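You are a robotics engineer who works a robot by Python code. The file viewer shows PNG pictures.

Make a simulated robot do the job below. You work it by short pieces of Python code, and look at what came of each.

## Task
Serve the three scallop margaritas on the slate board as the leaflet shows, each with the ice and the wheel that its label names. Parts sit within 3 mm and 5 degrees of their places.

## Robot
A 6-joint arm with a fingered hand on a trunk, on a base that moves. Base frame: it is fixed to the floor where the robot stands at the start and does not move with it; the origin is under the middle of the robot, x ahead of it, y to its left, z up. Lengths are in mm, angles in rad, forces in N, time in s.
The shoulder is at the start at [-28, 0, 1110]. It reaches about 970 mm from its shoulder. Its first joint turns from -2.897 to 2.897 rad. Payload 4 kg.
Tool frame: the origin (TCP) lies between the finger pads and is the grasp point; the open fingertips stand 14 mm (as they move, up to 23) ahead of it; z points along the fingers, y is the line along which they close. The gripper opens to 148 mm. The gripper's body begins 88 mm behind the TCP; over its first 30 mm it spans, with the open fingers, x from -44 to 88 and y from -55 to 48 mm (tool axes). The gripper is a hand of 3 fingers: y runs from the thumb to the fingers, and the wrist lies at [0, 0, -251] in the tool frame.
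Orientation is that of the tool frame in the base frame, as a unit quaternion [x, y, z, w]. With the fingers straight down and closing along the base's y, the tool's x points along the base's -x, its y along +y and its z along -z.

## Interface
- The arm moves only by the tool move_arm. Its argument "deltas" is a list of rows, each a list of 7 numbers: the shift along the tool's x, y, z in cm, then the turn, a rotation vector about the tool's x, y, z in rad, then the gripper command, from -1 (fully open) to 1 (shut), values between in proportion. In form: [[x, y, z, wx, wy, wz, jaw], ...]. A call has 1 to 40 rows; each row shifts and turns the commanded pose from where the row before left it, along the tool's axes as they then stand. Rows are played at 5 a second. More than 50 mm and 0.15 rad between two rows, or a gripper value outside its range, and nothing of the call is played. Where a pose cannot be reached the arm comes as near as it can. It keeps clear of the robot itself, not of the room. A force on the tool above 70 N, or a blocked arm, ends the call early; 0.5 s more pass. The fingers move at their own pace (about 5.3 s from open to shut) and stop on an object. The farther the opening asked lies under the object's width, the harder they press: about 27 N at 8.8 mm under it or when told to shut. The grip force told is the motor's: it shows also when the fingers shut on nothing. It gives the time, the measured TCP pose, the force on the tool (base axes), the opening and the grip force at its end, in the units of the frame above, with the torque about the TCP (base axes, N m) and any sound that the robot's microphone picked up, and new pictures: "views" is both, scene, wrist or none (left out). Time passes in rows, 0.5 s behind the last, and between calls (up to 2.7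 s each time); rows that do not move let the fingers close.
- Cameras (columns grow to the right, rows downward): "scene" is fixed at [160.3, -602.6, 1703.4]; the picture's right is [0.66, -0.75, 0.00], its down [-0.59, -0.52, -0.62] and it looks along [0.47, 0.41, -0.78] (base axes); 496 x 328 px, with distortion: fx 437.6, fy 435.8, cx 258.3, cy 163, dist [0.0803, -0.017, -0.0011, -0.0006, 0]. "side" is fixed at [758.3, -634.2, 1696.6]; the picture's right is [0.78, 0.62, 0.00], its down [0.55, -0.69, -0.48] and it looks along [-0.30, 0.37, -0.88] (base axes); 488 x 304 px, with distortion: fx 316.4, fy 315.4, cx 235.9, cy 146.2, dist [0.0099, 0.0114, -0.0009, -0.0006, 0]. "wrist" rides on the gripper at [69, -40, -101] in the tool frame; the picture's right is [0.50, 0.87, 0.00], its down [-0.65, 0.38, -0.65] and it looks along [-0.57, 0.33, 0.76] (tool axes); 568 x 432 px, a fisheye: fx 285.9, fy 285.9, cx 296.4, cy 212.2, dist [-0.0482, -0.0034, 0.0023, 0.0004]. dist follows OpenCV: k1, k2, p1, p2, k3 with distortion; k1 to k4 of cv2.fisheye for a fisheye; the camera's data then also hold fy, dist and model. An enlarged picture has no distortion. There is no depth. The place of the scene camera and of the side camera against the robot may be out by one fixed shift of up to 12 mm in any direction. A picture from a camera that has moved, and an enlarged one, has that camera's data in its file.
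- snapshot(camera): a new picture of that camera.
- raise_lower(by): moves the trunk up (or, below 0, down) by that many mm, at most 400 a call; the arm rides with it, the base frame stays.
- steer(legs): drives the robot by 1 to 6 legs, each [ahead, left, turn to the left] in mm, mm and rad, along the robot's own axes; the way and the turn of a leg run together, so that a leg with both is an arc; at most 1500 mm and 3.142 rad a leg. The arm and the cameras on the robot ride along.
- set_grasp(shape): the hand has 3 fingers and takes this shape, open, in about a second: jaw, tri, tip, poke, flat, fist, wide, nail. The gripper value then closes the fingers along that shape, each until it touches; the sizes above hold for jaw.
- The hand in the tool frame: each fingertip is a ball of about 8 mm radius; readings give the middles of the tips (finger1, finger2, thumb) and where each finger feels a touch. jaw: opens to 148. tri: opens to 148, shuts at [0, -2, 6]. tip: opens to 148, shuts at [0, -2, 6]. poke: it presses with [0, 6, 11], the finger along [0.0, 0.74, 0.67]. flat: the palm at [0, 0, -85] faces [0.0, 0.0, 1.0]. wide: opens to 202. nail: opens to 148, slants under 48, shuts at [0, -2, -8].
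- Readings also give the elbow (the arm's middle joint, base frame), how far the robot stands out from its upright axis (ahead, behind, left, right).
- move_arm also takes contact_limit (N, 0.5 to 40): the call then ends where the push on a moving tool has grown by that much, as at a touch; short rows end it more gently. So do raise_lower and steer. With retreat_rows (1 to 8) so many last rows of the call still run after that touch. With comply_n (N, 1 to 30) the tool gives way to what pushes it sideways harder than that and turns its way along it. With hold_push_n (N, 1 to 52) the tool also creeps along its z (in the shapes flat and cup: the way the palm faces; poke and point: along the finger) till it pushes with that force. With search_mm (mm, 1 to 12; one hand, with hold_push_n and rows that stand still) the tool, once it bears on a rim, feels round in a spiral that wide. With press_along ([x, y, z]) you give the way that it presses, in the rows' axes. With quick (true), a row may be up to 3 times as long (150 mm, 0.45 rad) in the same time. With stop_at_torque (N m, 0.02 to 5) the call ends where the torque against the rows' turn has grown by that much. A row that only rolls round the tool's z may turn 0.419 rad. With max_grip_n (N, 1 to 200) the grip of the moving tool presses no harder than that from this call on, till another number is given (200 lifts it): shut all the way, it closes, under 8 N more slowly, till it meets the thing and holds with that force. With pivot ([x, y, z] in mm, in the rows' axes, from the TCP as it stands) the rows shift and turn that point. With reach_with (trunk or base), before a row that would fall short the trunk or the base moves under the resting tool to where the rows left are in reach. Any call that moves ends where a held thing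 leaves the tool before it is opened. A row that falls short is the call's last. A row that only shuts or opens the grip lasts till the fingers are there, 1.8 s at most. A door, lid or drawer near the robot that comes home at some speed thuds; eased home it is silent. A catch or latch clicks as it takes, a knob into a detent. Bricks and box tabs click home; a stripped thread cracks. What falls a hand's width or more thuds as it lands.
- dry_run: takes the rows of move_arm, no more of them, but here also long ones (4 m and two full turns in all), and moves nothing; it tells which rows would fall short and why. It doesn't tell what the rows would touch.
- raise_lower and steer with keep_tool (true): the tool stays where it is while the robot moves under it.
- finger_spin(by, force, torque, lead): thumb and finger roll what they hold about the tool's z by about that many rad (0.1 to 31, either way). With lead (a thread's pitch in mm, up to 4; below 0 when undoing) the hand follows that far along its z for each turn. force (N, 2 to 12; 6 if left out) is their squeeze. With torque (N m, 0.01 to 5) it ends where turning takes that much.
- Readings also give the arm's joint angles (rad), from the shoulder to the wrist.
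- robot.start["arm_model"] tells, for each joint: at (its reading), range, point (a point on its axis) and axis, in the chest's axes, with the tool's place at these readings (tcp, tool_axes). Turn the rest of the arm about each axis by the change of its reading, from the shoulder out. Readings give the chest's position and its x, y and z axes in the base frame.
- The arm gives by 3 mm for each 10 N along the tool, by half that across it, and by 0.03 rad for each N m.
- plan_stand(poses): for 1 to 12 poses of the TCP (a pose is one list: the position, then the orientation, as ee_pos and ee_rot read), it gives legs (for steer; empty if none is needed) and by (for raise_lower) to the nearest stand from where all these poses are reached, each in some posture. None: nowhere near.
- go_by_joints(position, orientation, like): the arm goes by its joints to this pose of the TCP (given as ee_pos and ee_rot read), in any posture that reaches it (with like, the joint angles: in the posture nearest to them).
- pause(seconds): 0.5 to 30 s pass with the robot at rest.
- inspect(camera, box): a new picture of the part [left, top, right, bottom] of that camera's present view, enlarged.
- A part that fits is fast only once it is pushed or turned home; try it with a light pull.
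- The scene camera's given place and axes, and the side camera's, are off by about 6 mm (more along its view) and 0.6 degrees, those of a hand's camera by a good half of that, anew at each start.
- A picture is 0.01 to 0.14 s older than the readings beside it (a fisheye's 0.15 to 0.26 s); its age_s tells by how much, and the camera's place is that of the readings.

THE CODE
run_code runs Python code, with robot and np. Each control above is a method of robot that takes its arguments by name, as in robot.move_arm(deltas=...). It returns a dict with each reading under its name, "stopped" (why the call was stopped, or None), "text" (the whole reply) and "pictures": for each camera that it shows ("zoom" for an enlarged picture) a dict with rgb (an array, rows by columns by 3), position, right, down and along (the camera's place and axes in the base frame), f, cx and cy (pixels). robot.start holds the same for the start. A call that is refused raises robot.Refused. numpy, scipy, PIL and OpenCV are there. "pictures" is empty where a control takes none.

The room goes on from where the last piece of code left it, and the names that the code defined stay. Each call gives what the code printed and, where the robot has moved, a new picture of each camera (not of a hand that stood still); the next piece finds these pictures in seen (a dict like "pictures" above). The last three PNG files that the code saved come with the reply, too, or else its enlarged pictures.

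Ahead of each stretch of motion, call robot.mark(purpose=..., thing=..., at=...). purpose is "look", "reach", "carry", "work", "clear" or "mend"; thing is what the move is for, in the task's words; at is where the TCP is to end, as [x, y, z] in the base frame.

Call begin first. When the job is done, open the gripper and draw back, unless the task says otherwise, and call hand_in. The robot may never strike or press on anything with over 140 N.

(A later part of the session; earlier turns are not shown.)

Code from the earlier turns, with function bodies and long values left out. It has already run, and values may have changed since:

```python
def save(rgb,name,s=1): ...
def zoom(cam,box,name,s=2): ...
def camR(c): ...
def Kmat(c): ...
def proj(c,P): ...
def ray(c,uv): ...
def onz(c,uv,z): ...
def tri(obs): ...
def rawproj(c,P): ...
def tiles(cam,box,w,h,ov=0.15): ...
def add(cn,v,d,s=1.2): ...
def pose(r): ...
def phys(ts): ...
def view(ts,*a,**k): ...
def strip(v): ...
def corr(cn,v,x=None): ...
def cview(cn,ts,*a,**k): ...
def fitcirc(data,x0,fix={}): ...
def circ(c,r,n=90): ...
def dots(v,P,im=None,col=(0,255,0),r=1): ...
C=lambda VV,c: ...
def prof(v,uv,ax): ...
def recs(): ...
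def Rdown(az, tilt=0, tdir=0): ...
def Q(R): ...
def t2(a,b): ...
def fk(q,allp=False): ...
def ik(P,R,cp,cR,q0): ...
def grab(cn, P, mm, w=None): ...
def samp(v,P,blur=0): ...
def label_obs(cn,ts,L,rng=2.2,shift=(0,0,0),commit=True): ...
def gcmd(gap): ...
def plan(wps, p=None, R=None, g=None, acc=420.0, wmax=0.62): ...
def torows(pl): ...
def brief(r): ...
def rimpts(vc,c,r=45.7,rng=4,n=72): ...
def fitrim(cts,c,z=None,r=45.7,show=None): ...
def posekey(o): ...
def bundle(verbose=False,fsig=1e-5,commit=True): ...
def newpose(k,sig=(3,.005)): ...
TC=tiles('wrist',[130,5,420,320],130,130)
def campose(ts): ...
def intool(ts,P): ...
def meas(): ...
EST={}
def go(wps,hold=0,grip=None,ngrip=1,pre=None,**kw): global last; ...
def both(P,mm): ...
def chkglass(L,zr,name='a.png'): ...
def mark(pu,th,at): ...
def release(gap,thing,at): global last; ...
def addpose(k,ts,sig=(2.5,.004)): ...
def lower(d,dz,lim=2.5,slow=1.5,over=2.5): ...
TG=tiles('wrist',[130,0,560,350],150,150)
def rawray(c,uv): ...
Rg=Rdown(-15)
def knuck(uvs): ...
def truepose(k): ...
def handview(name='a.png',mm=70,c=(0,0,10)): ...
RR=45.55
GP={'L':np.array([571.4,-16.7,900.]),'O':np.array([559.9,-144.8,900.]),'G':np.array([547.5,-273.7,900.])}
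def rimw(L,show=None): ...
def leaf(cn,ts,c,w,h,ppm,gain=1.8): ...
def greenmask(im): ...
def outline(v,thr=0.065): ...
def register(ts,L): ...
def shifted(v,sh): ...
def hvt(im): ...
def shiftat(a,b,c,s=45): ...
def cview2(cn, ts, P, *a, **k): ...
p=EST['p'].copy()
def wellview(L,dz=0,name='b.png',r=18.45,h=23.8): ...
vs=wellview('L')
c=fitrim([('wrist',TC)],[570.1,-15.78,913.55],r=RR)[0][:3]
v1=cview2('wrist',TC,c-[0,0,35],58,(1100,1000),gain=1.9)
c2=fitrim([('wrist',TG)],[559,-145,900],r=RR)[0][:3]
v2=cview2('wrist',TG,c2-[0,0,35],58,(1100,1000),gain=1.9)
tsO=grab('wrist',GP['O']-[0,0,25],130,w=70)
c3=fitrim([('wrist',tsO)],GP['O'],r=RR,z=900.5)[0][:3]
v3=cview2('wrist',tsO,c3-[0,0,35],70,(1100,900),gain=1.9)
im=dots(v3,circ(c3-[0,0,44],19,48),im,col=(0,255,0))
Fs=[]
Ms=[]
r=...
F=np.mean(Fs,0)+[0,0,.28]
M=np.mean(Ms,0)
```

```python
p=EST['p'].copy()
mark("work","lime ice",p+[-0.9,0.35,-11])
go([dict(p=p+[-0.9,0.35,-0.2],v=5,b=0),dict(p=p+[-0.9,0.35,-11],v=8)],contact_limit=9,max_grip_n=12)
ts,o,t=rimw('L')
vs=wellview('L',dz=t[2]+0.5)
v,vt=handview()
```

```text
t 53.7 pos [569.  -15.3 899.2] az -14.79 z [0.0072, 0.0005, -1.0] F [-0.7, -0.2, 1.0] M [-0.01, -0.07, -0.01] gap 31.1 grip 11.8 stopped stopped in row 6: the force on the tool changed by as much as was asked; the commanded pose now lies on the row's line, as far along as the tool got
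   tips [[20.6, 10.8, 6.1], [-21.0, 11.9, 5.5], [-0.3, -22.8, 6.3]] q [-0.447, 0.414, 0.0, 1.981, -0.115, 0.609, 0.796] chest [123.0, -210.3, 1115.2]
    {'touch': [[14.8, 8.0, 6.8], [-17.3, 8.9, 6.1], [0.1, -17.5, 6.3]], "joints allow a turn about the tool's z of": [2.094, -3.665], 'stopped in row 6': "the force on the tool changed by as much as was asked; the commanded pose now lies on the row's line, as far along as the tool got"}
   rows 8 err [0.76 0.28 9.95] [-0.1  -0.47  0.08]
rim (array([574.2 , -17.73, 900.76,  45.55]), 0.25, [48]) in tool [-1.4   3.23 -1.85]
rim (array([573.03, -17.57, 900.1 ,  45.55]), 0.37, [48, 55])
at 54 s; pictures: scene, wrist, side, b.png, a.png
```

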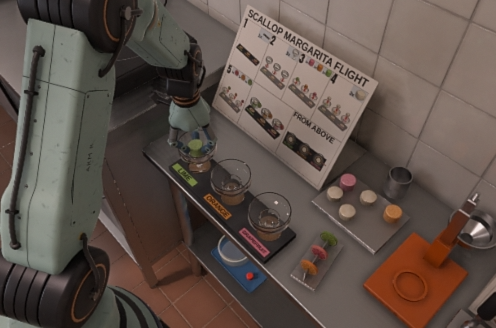

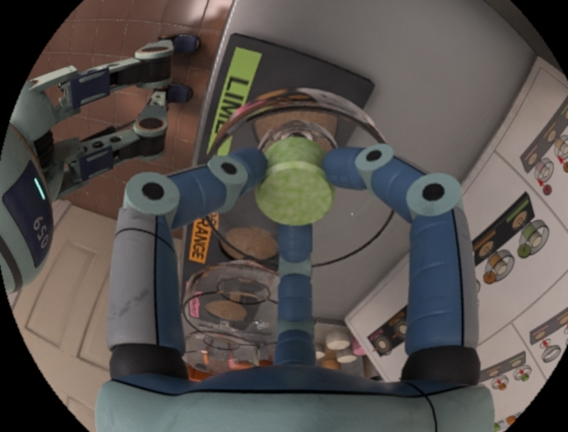

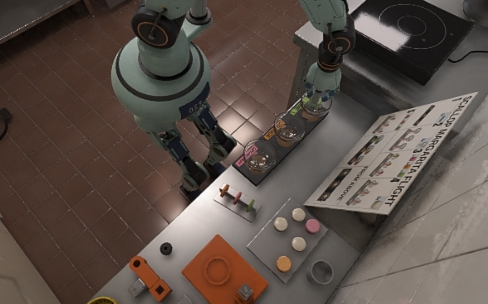

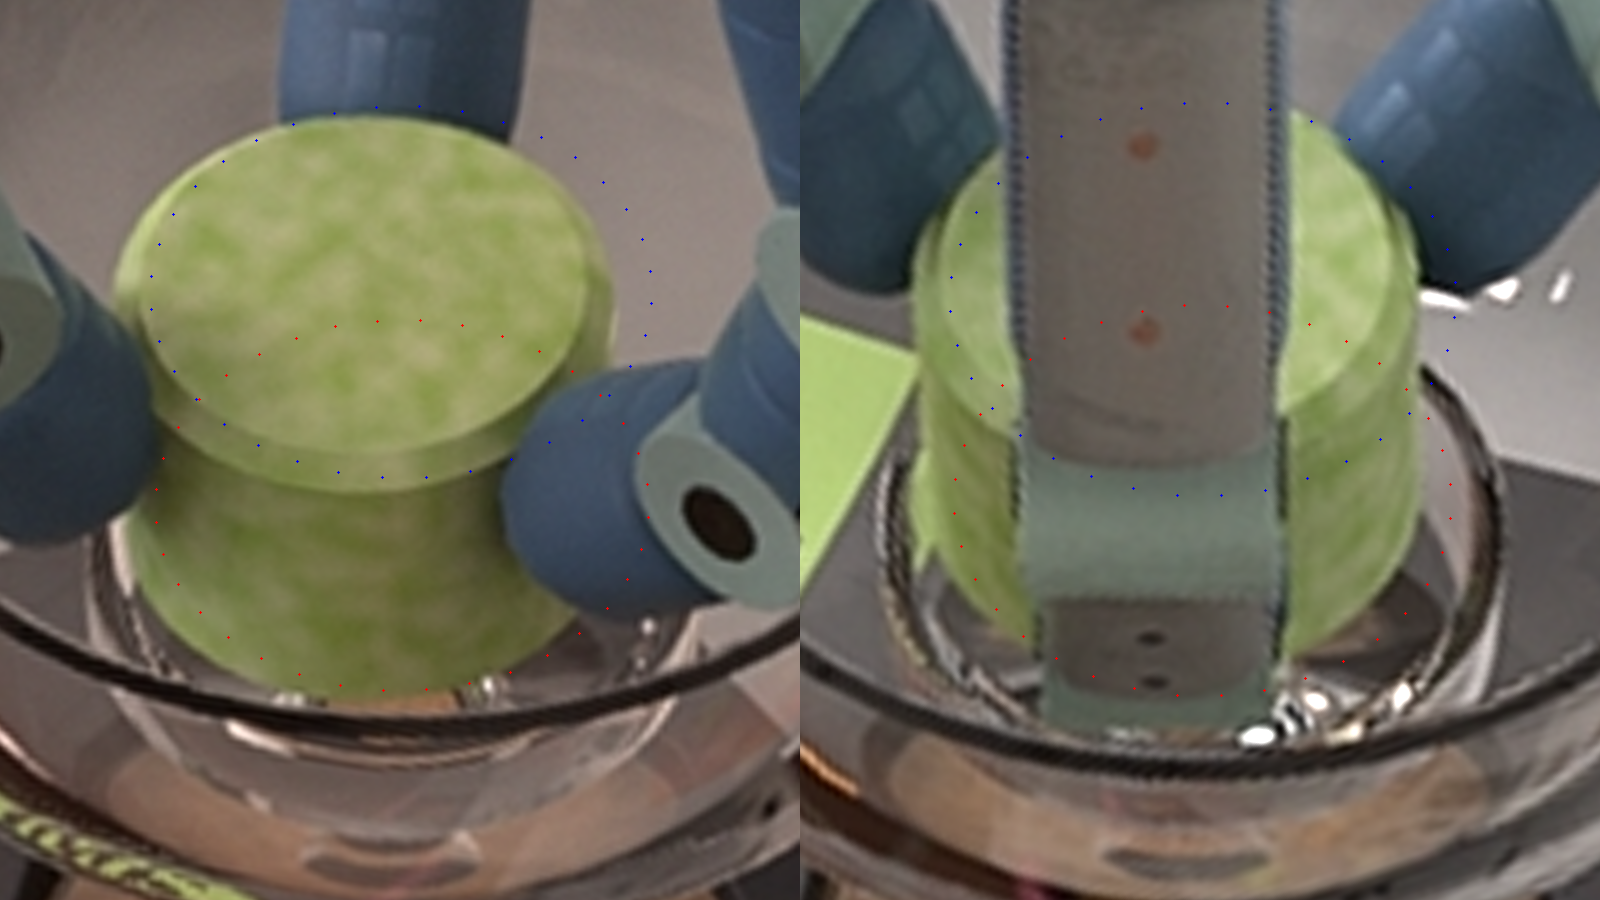

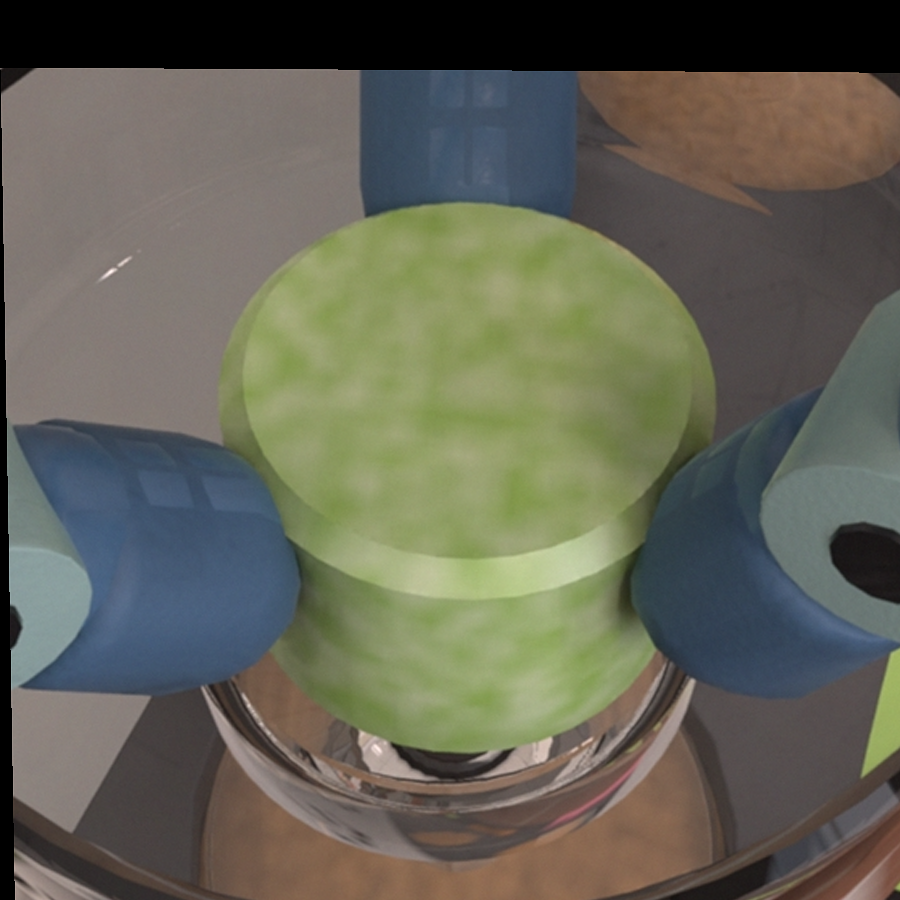

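```python
def wrench(n=5,w=0.28):
    Fs=[];Ms=[]
    for i in range(n):
        r=robot.pause(seconds=0.5);Fs.append(r['mean force']);Ms.append(r['moment'])
    F=np.mean(Fs,0)+[0,0,w];M=np.mean(Ms,0);print('F',F,np.std(Fs,0),'M(Nmm)',M*1000,np.std(Ms,0)*1000);return F,M
cts=both([571,-16,900],260);vs=[cview2(cn,t_,[571,-16,890],200,(1100,1100),gain=1.8) for cn,t_ in cts]
save(vs[0]['rgb'],'a.png');save(vs[1]['rgb'],'b.png')
tw=tiles('wrist',[150,60,440,330],110,110);save(cview2('wrist',tw,[571,-16,885],135,(1300,1200),gain=1.8)['rgb'],'c.png')
F,M=wrench(4)
```

```text
F [-0.35  0.05  3.43] [0.11 0.18 0.37] M(Nmm) [ 17.5 -70.   10. ] [28.61 12.25  7.07]
at 56 s; pictures: scene, wrist, side, a.png, b.png, c.png
```

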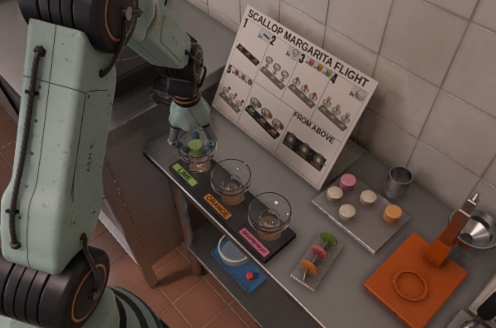

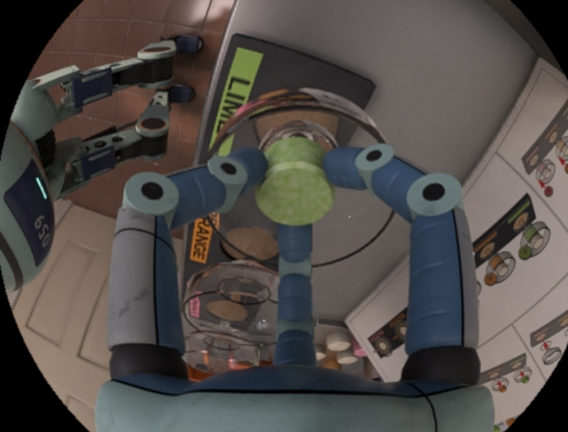

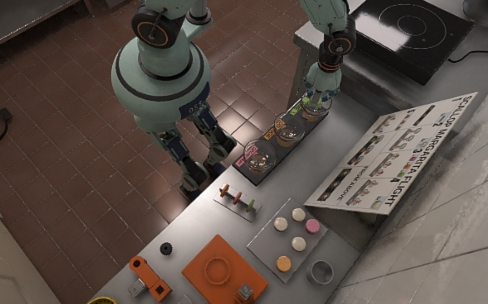

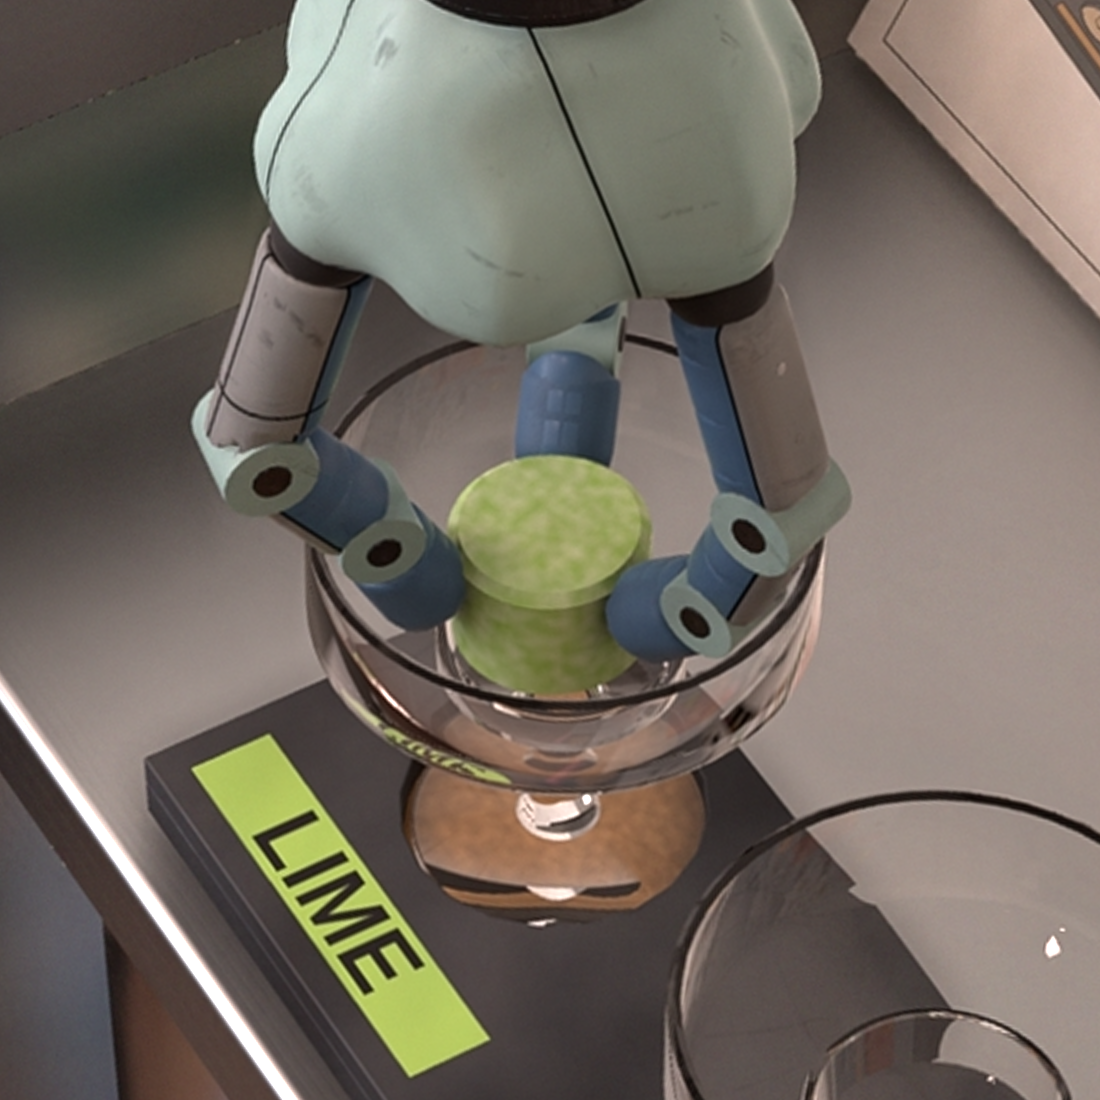

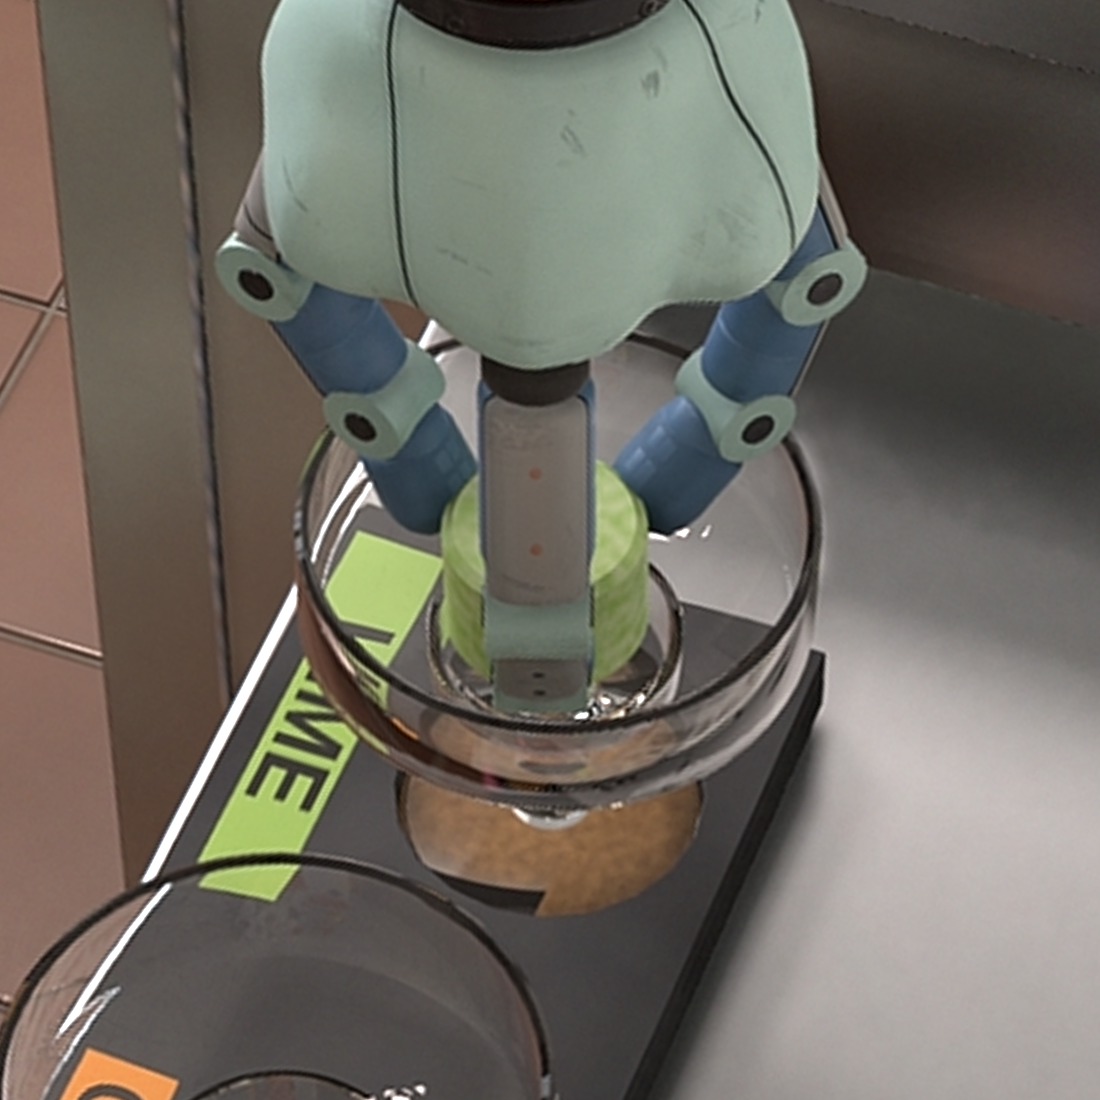

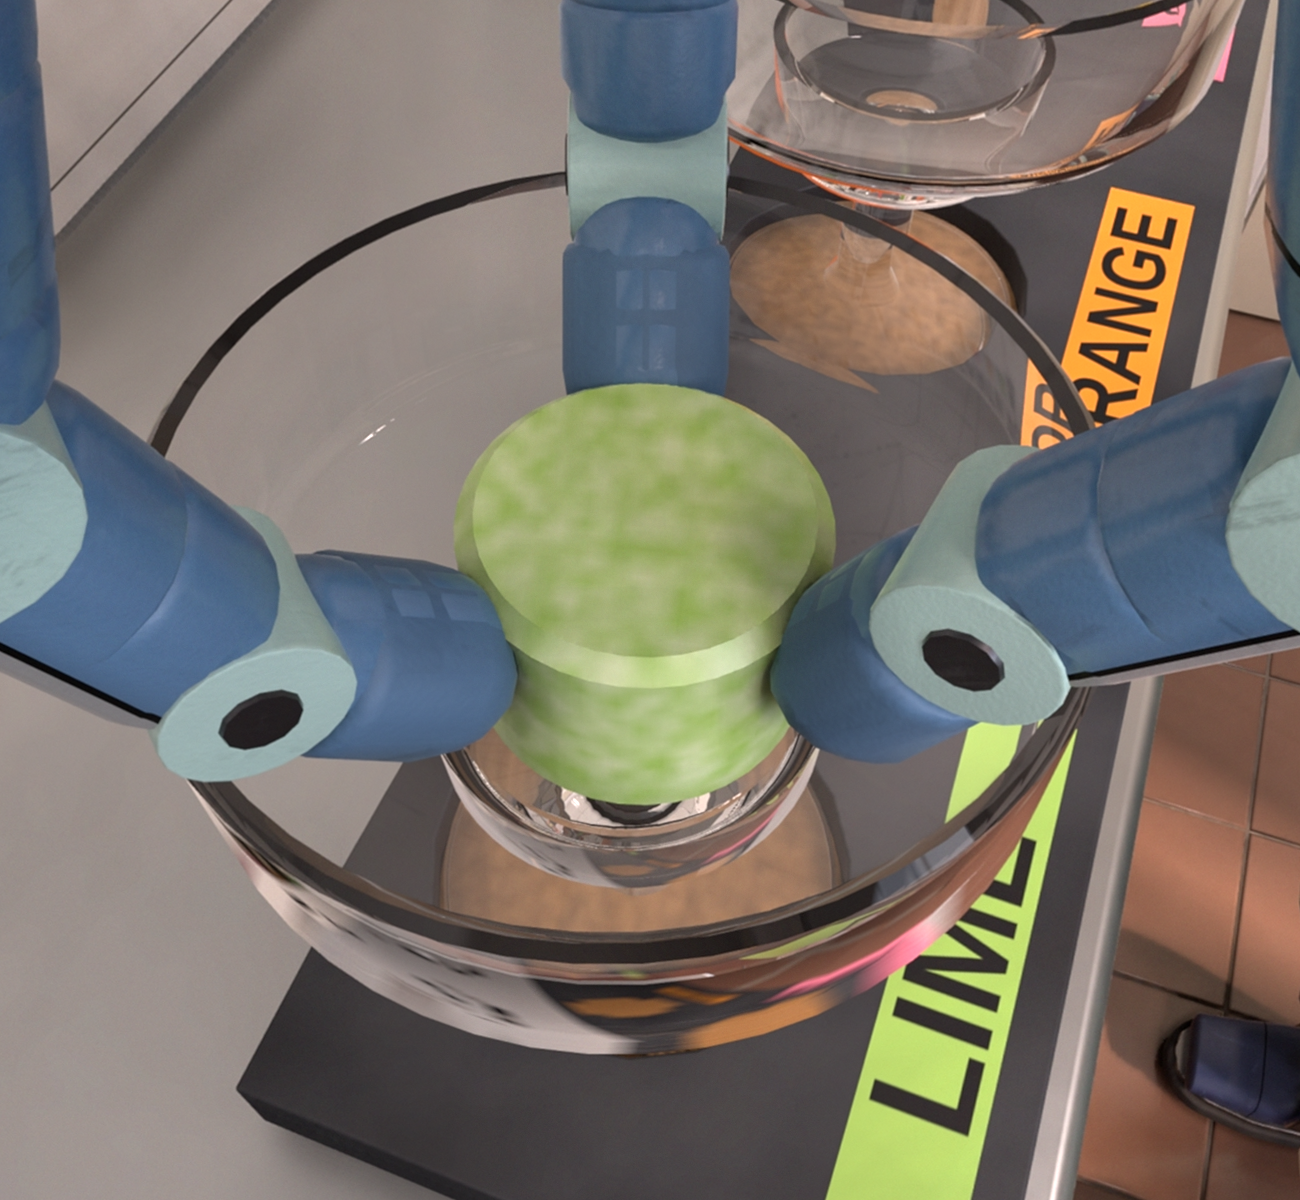

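```python
p=EST['p'].copy();R75=Rdown(75)
io=np.array([-0.7,0.2,1.5])
G=np.r_[np.array([570.0,-16.3])+ (Rg@io)[:2]-(R75@io)[:2],905]
mark("mend","lime ice",G)
go([dict(p=p+[0.5,-0.3,3],v=8,b=0),dict(p=[G[0],G[1],909],R=Rdown(-12),v=30,b=1),dict(p=[G[0],G[1],911],R=R75,v=60,b=1),dict(p=G,v=25)],hold=1)
GP['L']=np.array([571,-17,900.1])
ts,o,t=rimw('L')
vs=wellview('L',dz=t[2]+0.5)
v,vt=handview()
F0,M0=wrench(2)
```

```text
t 59.4 pos [569.6 -18.  904.3] az 74.83 z [-0.0059, 0.0008, -1.0] F [0.6, 0.4, -0.8] M [-0.03, 0.0, 0.01] gap 31.5 grip 8.2 stopped None
   tips [[19.7, 11.0, 6.3], [-21.0, 11.9, 5.5], [-0.3, -22.8, 6.3]] q [-0.44, 0.407, 0.0, 1.974, -0.099, 0.635, -0.789] chest [123.2, -210.2, 1115.2]
    {'touch': [[16.3, 7.7, 5.9], [-17.8, 9.5, 5.8], [-0.9, -18.0, 5.9]], "joints allow a turn about the tool's z of": [3.665, -2.094]}
   rows 18 err [-0.14 -0.86 -0.88] [ 0.07  0.28 -0.22]
rim (array([570.75, -17.61, 898.58,  45.55]), 0.23, [47]) in tool [-1.95  0.73  5.36]
rim (array([571.39, -17.58, 900.1 ,  45.55]), 0.43, [60, 55])
F [-0.17  0.04 -0.04] [0.28 0.21 0.08] M(Nmm) [20.  0. 10.] [20. 10. 10.]
at 60 s; pictures: scene, wrist, side, b.png, a.png
```

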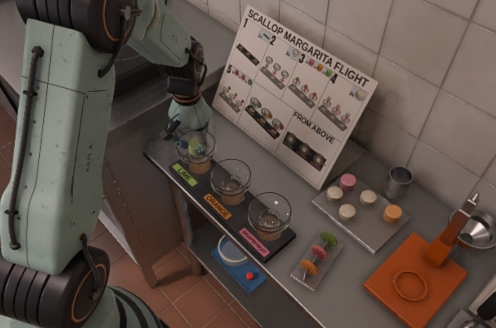

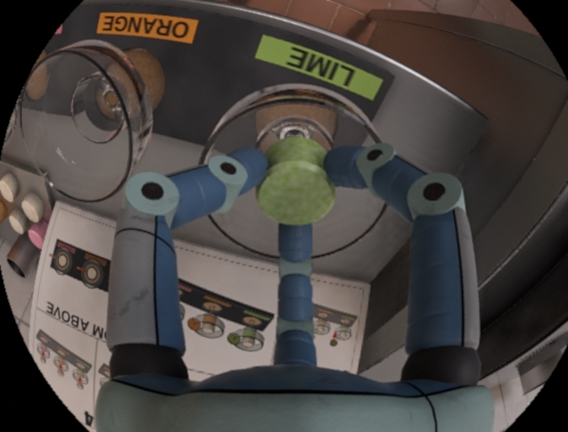

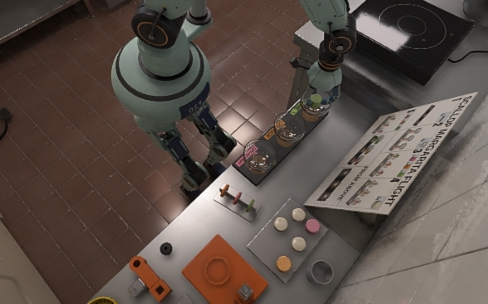

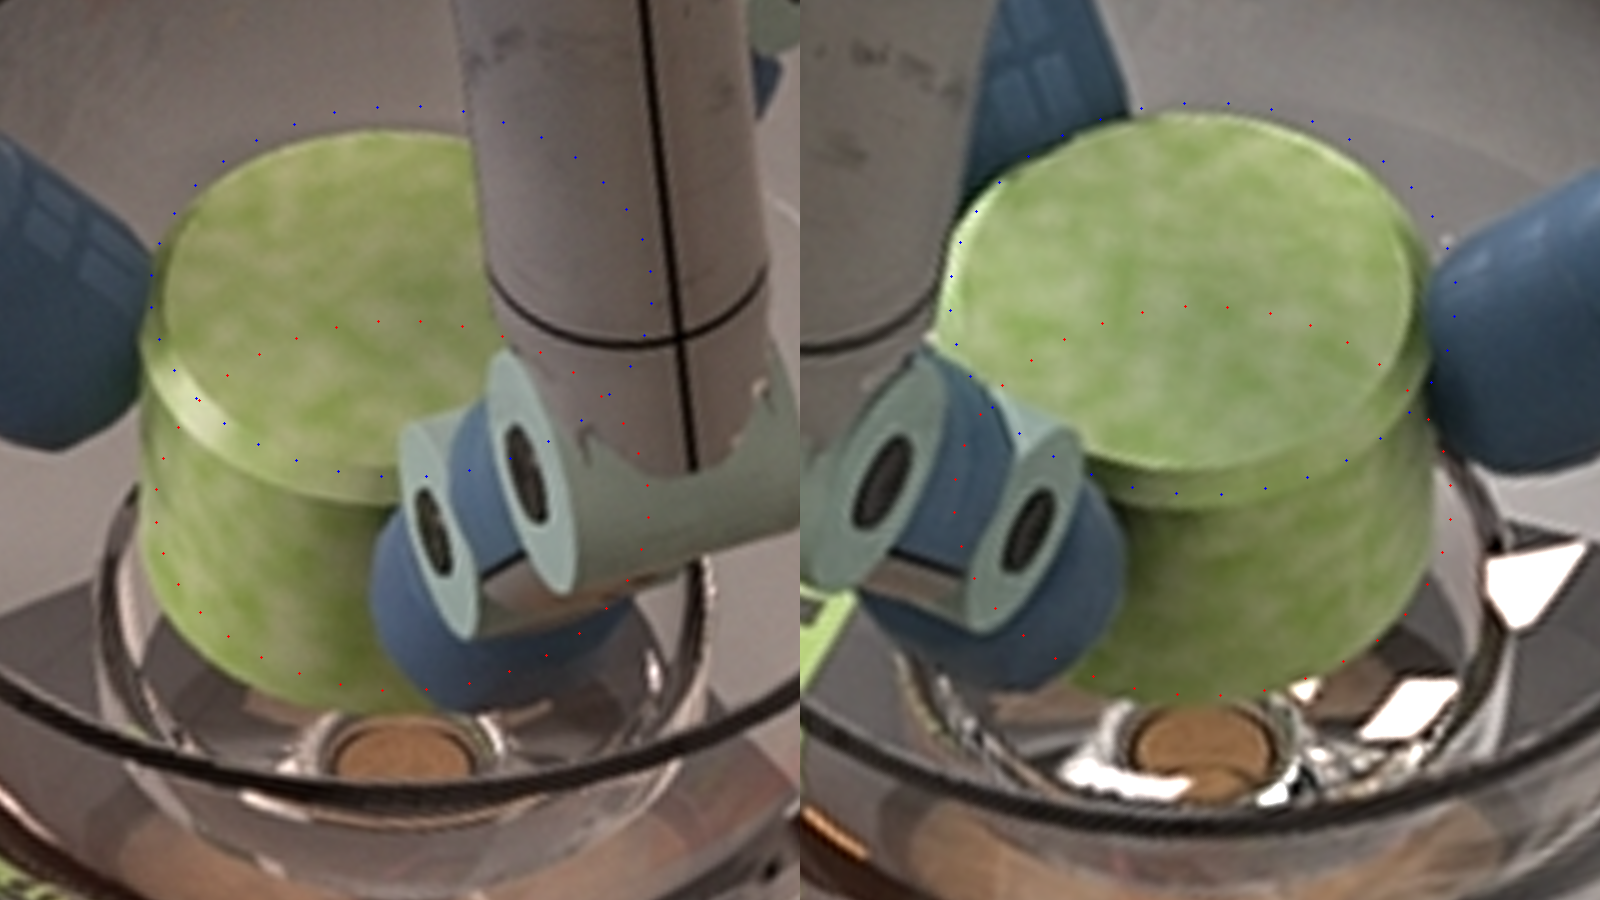

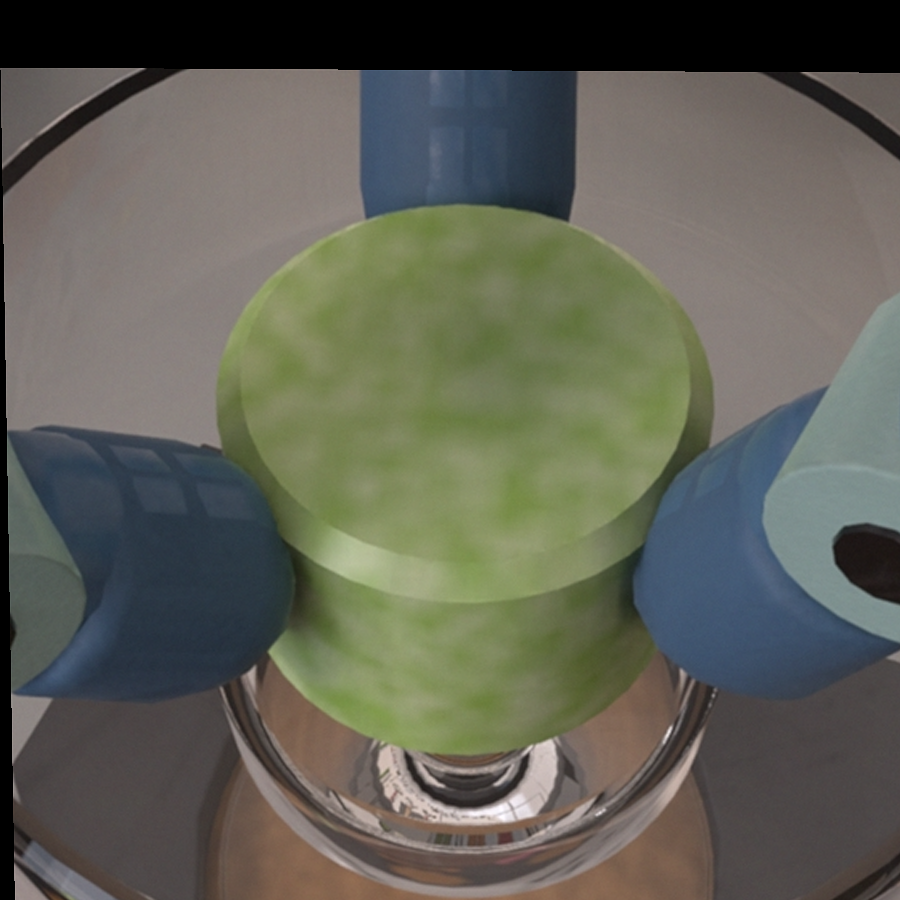

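```python
p=EST['p'].copy()
mark("carry","lime ice",p+[1.4,0.2,-16])
go([dict(p=p+[1.4,0.2,-2.5],v=12,b=0),dict(p=p+[1.4,0.2,-7],v=6,b=0),dict(p=p+[1.4,0.2,-15.5],v=15)],contact_limit=2.5)
ts,o,t=rimw('L')
vs=wellview('L',dz=t[2])
F1,M1=wrench(4)
```

```text
t 62.0 pos [570.2 -17.6 901.3] az 74.71 z [-0.0037, 0.0025, -1.0] F [-0.2, -0.3, -0.1] M [0.01, -0.04, 0.0] gap 32.7 grip 11.5 stopped stopped in row 6: the force on the tool changed by as much as was asked; the commanded pose now lies on the row's line, as far along as the tool got
   tips [[19.5, 11.2, 5.0], [-21.0, 11.9, 5.5], [-0.3, -22.8, 6.3]] q [-0.438, 0.415, 0.0, 1.97, -0.099, 0.627, -0.789] chest [123.1, -210.3, 1115.2]
    {'touch': [[16.9, 7.7, 5.6], [-17.2, 9.1, 5.3], [-1.4, -17.8, 6.3]], "joints allow a turn about the tool's z of": [3.665, -2.094], 'stopped in row 6': "the force on the tool changed by as much as was asked; the commanded pose now lies on the row's line, as far along as the tool got"}
   rows 9 err [-0.57 -0.09 12.01] [ 0.15  0.03 -0.25]
rim (array([570.66, -16.67, 901.45,  45.55]), 0.19, [48]) in tool [-0.65  0.38 -0.34]
rim (array([571.57, -17.33, 900.1 ,  45.55]), 0.36, [61, 49])
F [-0.06 -0.15  0.54] [0.2  0.19 0.21] M(Nmm) [ 20.  -12.5 -20. ] [21.21 19.2  14.14]
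at 64 s; pictures: scene, wrist, side, b.png
```

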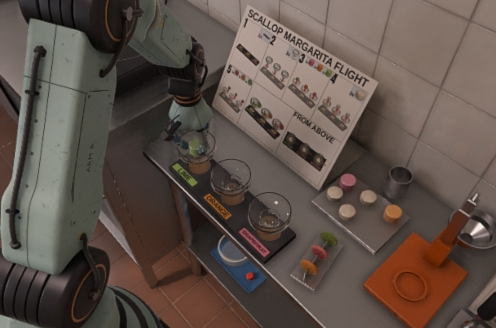

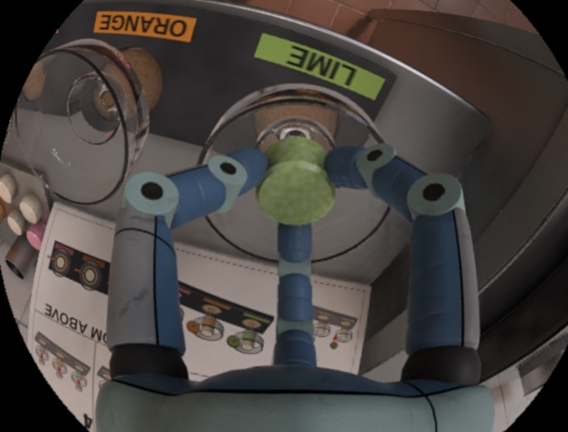

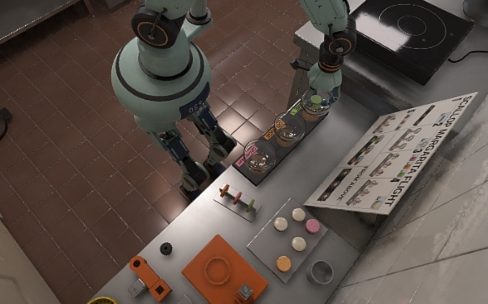

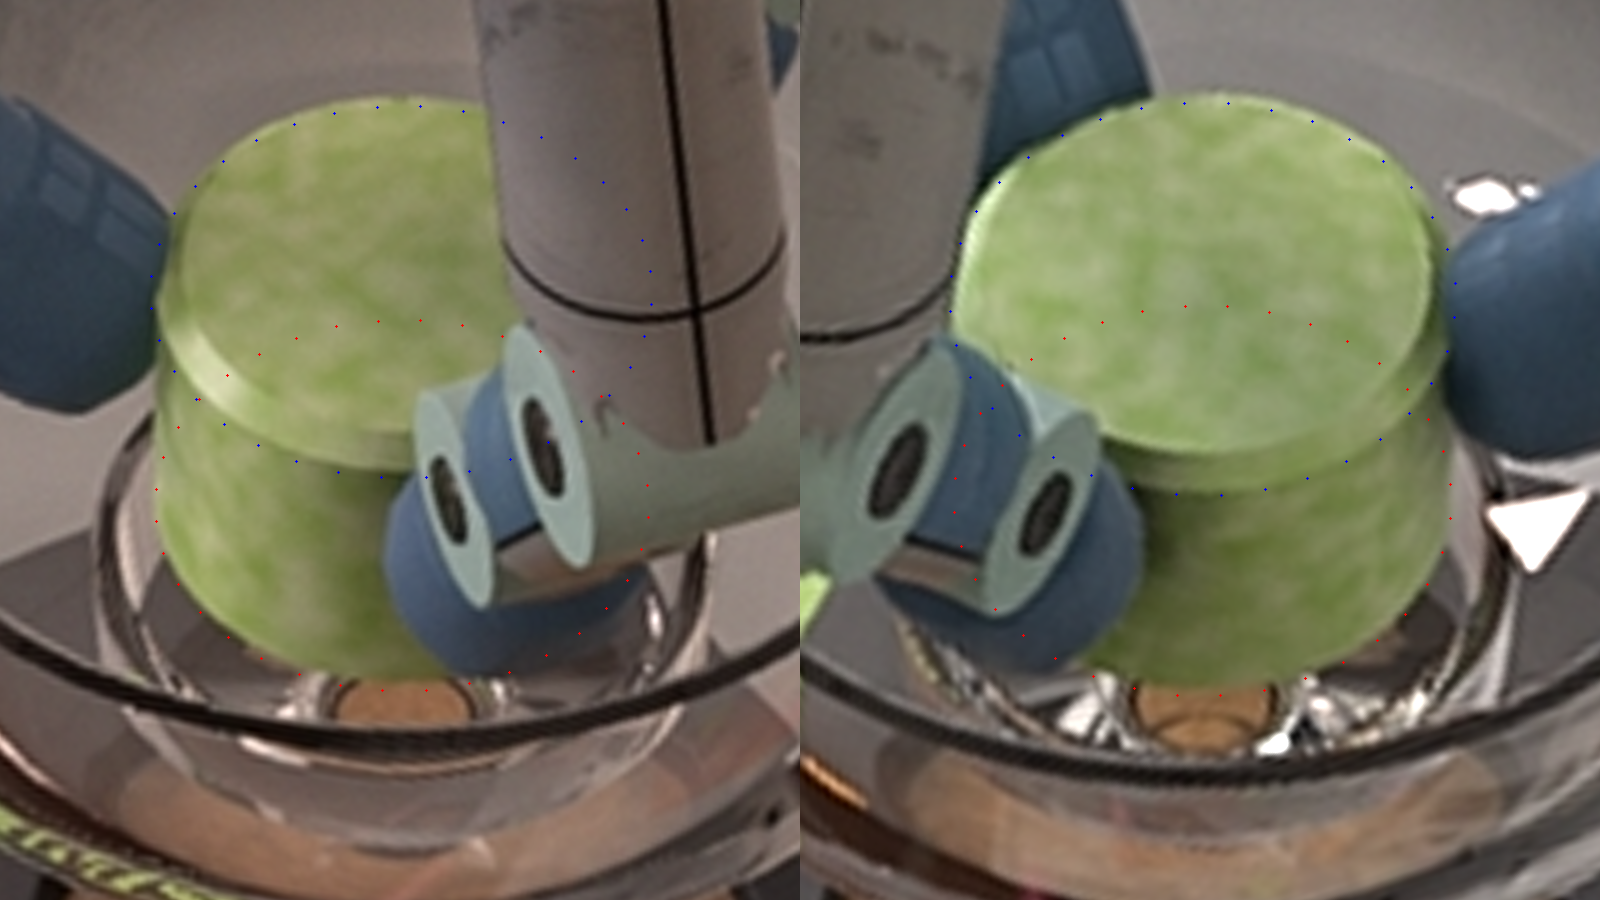

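```python
p=EST['p'].copy();g0=GP['L'].copy()
mark("mend","lime ice",p+[0,0,-1])
go([dict(p=p+[0,0,-1.1],v=4)])
F1,M1=wrench(5);print('lever',(-M1[1]-0.028*F1[0])/F1[2]*1000,(M1[0]-0.028*F1[1])/F1[2]*1000)
vs=wellview('L');print(GP['L']-g0)
```

```text
t 64.9 pos [570.3 -17.6 901.1] az 74.71 z [-0.0037, 0.0025, -1.0] F [-0.8, -0.2, 2.1] M [0.05, -0.05, -0.02] gap 31.5 grip 10.0 stopped None
   tips [[19.4, 11.3, 5.9], [-20.8, 12.3, 6.2], [-0.3, -22.8, 6.3]] q [-0.438, 0.415, 0.0, 1.97, -0.099, 0.625, -0.789] chest [123.0, -210.3, 1115.2]
    {'touch': [[15.7, 7.8, 6.6], [-16.7, 9.2, 6.4], [-1.7, -17.9, 6.3]], "joints allow a turn about the tool's z of": [3.665, -2.094]}
   rows 2 err [ 0.06 -0.    0.87] [ 0.12  0.02 -0.17]
F [ 0.05 -0.15  2.08] [0.26 0.26 0.11] M(Nmm) [ 28. -42.  -6.] [24.82 21.35 21.54]
lever 19.59191530317613 15.441770933589991
rim (array([571.65, -17.08, 900.1 ,  45.55]), 0.32, [59, 49])
[0.08 0.25 0.  ]
at 67 s; pictures: scene, wrist, side, b.png
```

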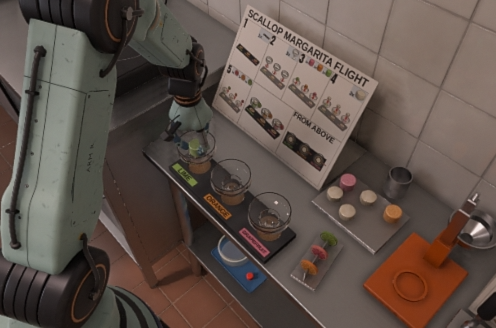

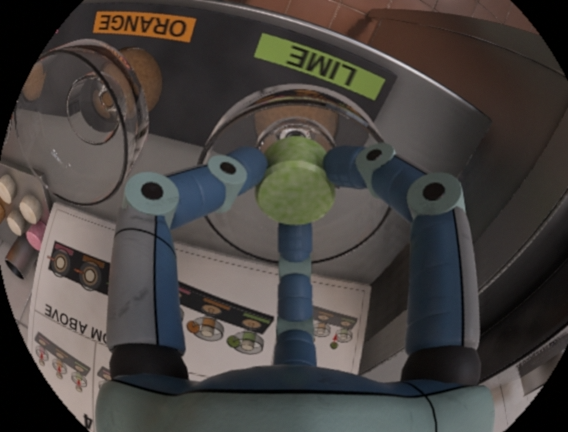

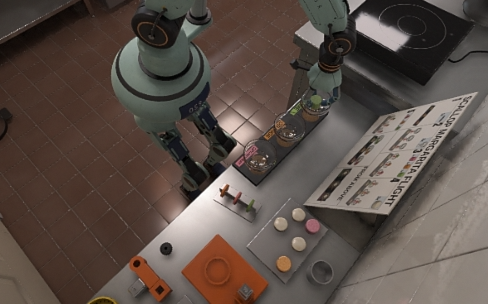

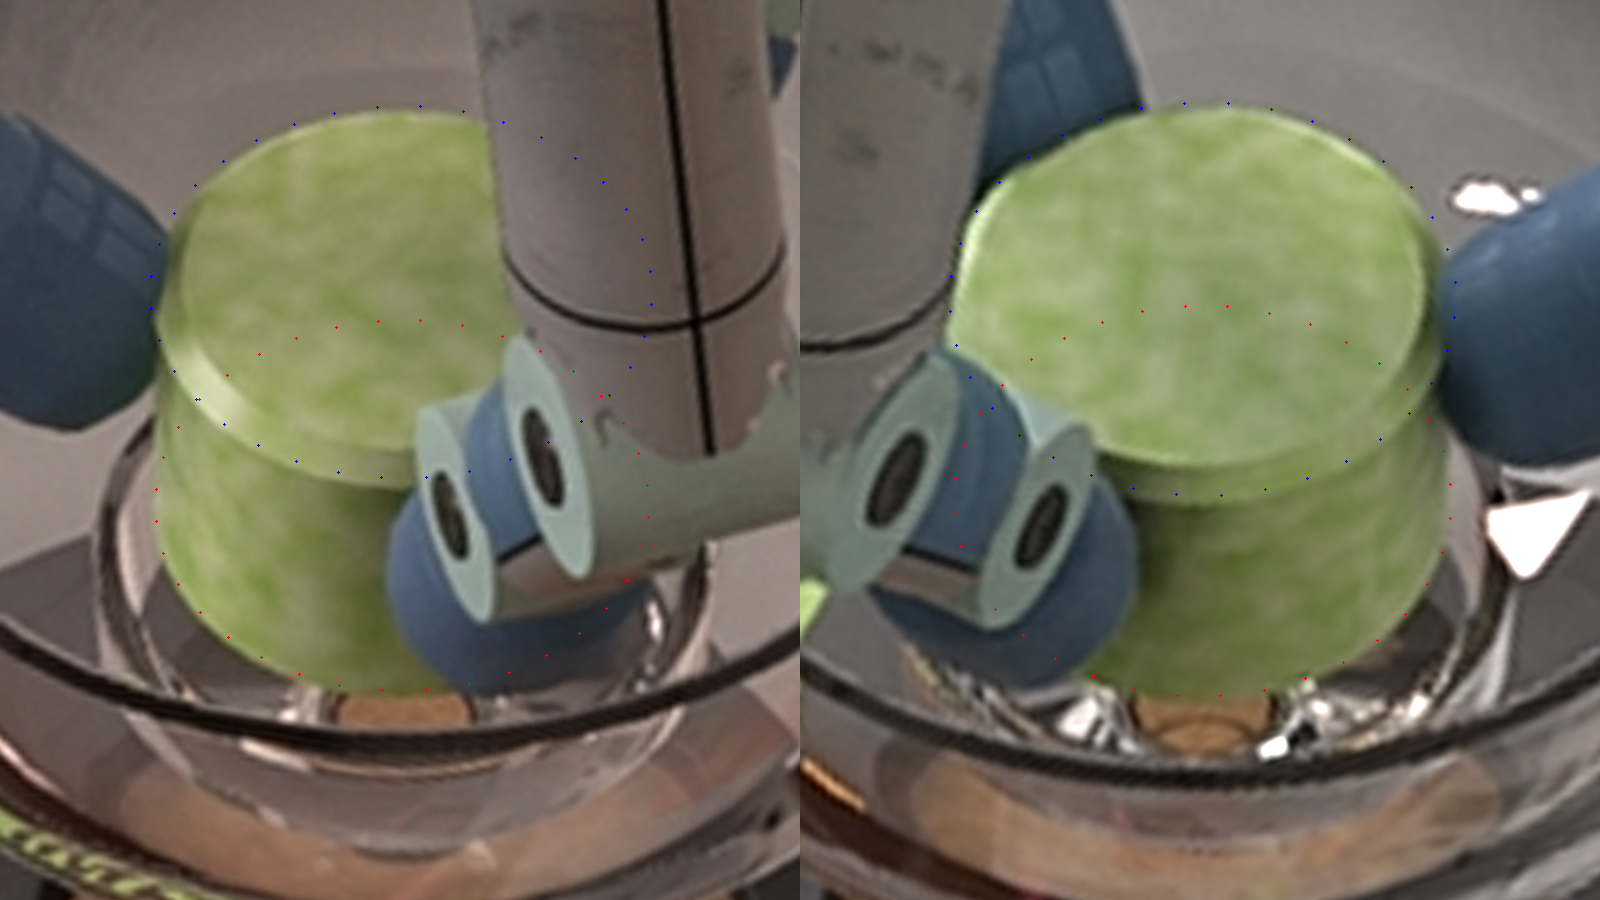

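```python
p=EST['p'].copy()
mark("carry","lime ice",p+[0,0,1.8])
go([dict(p=p+[-0.2,0,1.8],v=8)],hold=1,max_grip_n=4)
vs=wellview('L',dz=1)
```

```text
t 68.3 pos [569.8 -18.3 901.2] az 74.71 z [-0.0037, 0.0025, -1.0] F [-0.1, 0.0, 0.6] M [0.02, 0.03, 0.0] gap 31.7 grip 3.0 stopped None
   tips [[20.0, 11.6, 4.9], [-22.0, 11.8, 5.2], [-0.7, -24.3, 6.1]] q [-0.44, 0.414, 0.0, 1.972, -0.099, 0.628, -0.787] chest [123.1, -210.3, 1115.2]
    {'touch': [[14.9, 8.4, 6.1], [-16.3, 8.8, 5.7], [-1.6, -17.7, 6.0]], "joints allow a turn about the tool's z of": [3.665, -2.094]}
   rows 3 err [-0.55 -0.52 -1.12] [ 0.04  0.1  -0.03]
rim (array([571.56, -16.97, 900.1 ,  45.55]), 0.38, [61, 50])
at 68 s; pictures: scene, wrist, side, b.png
```

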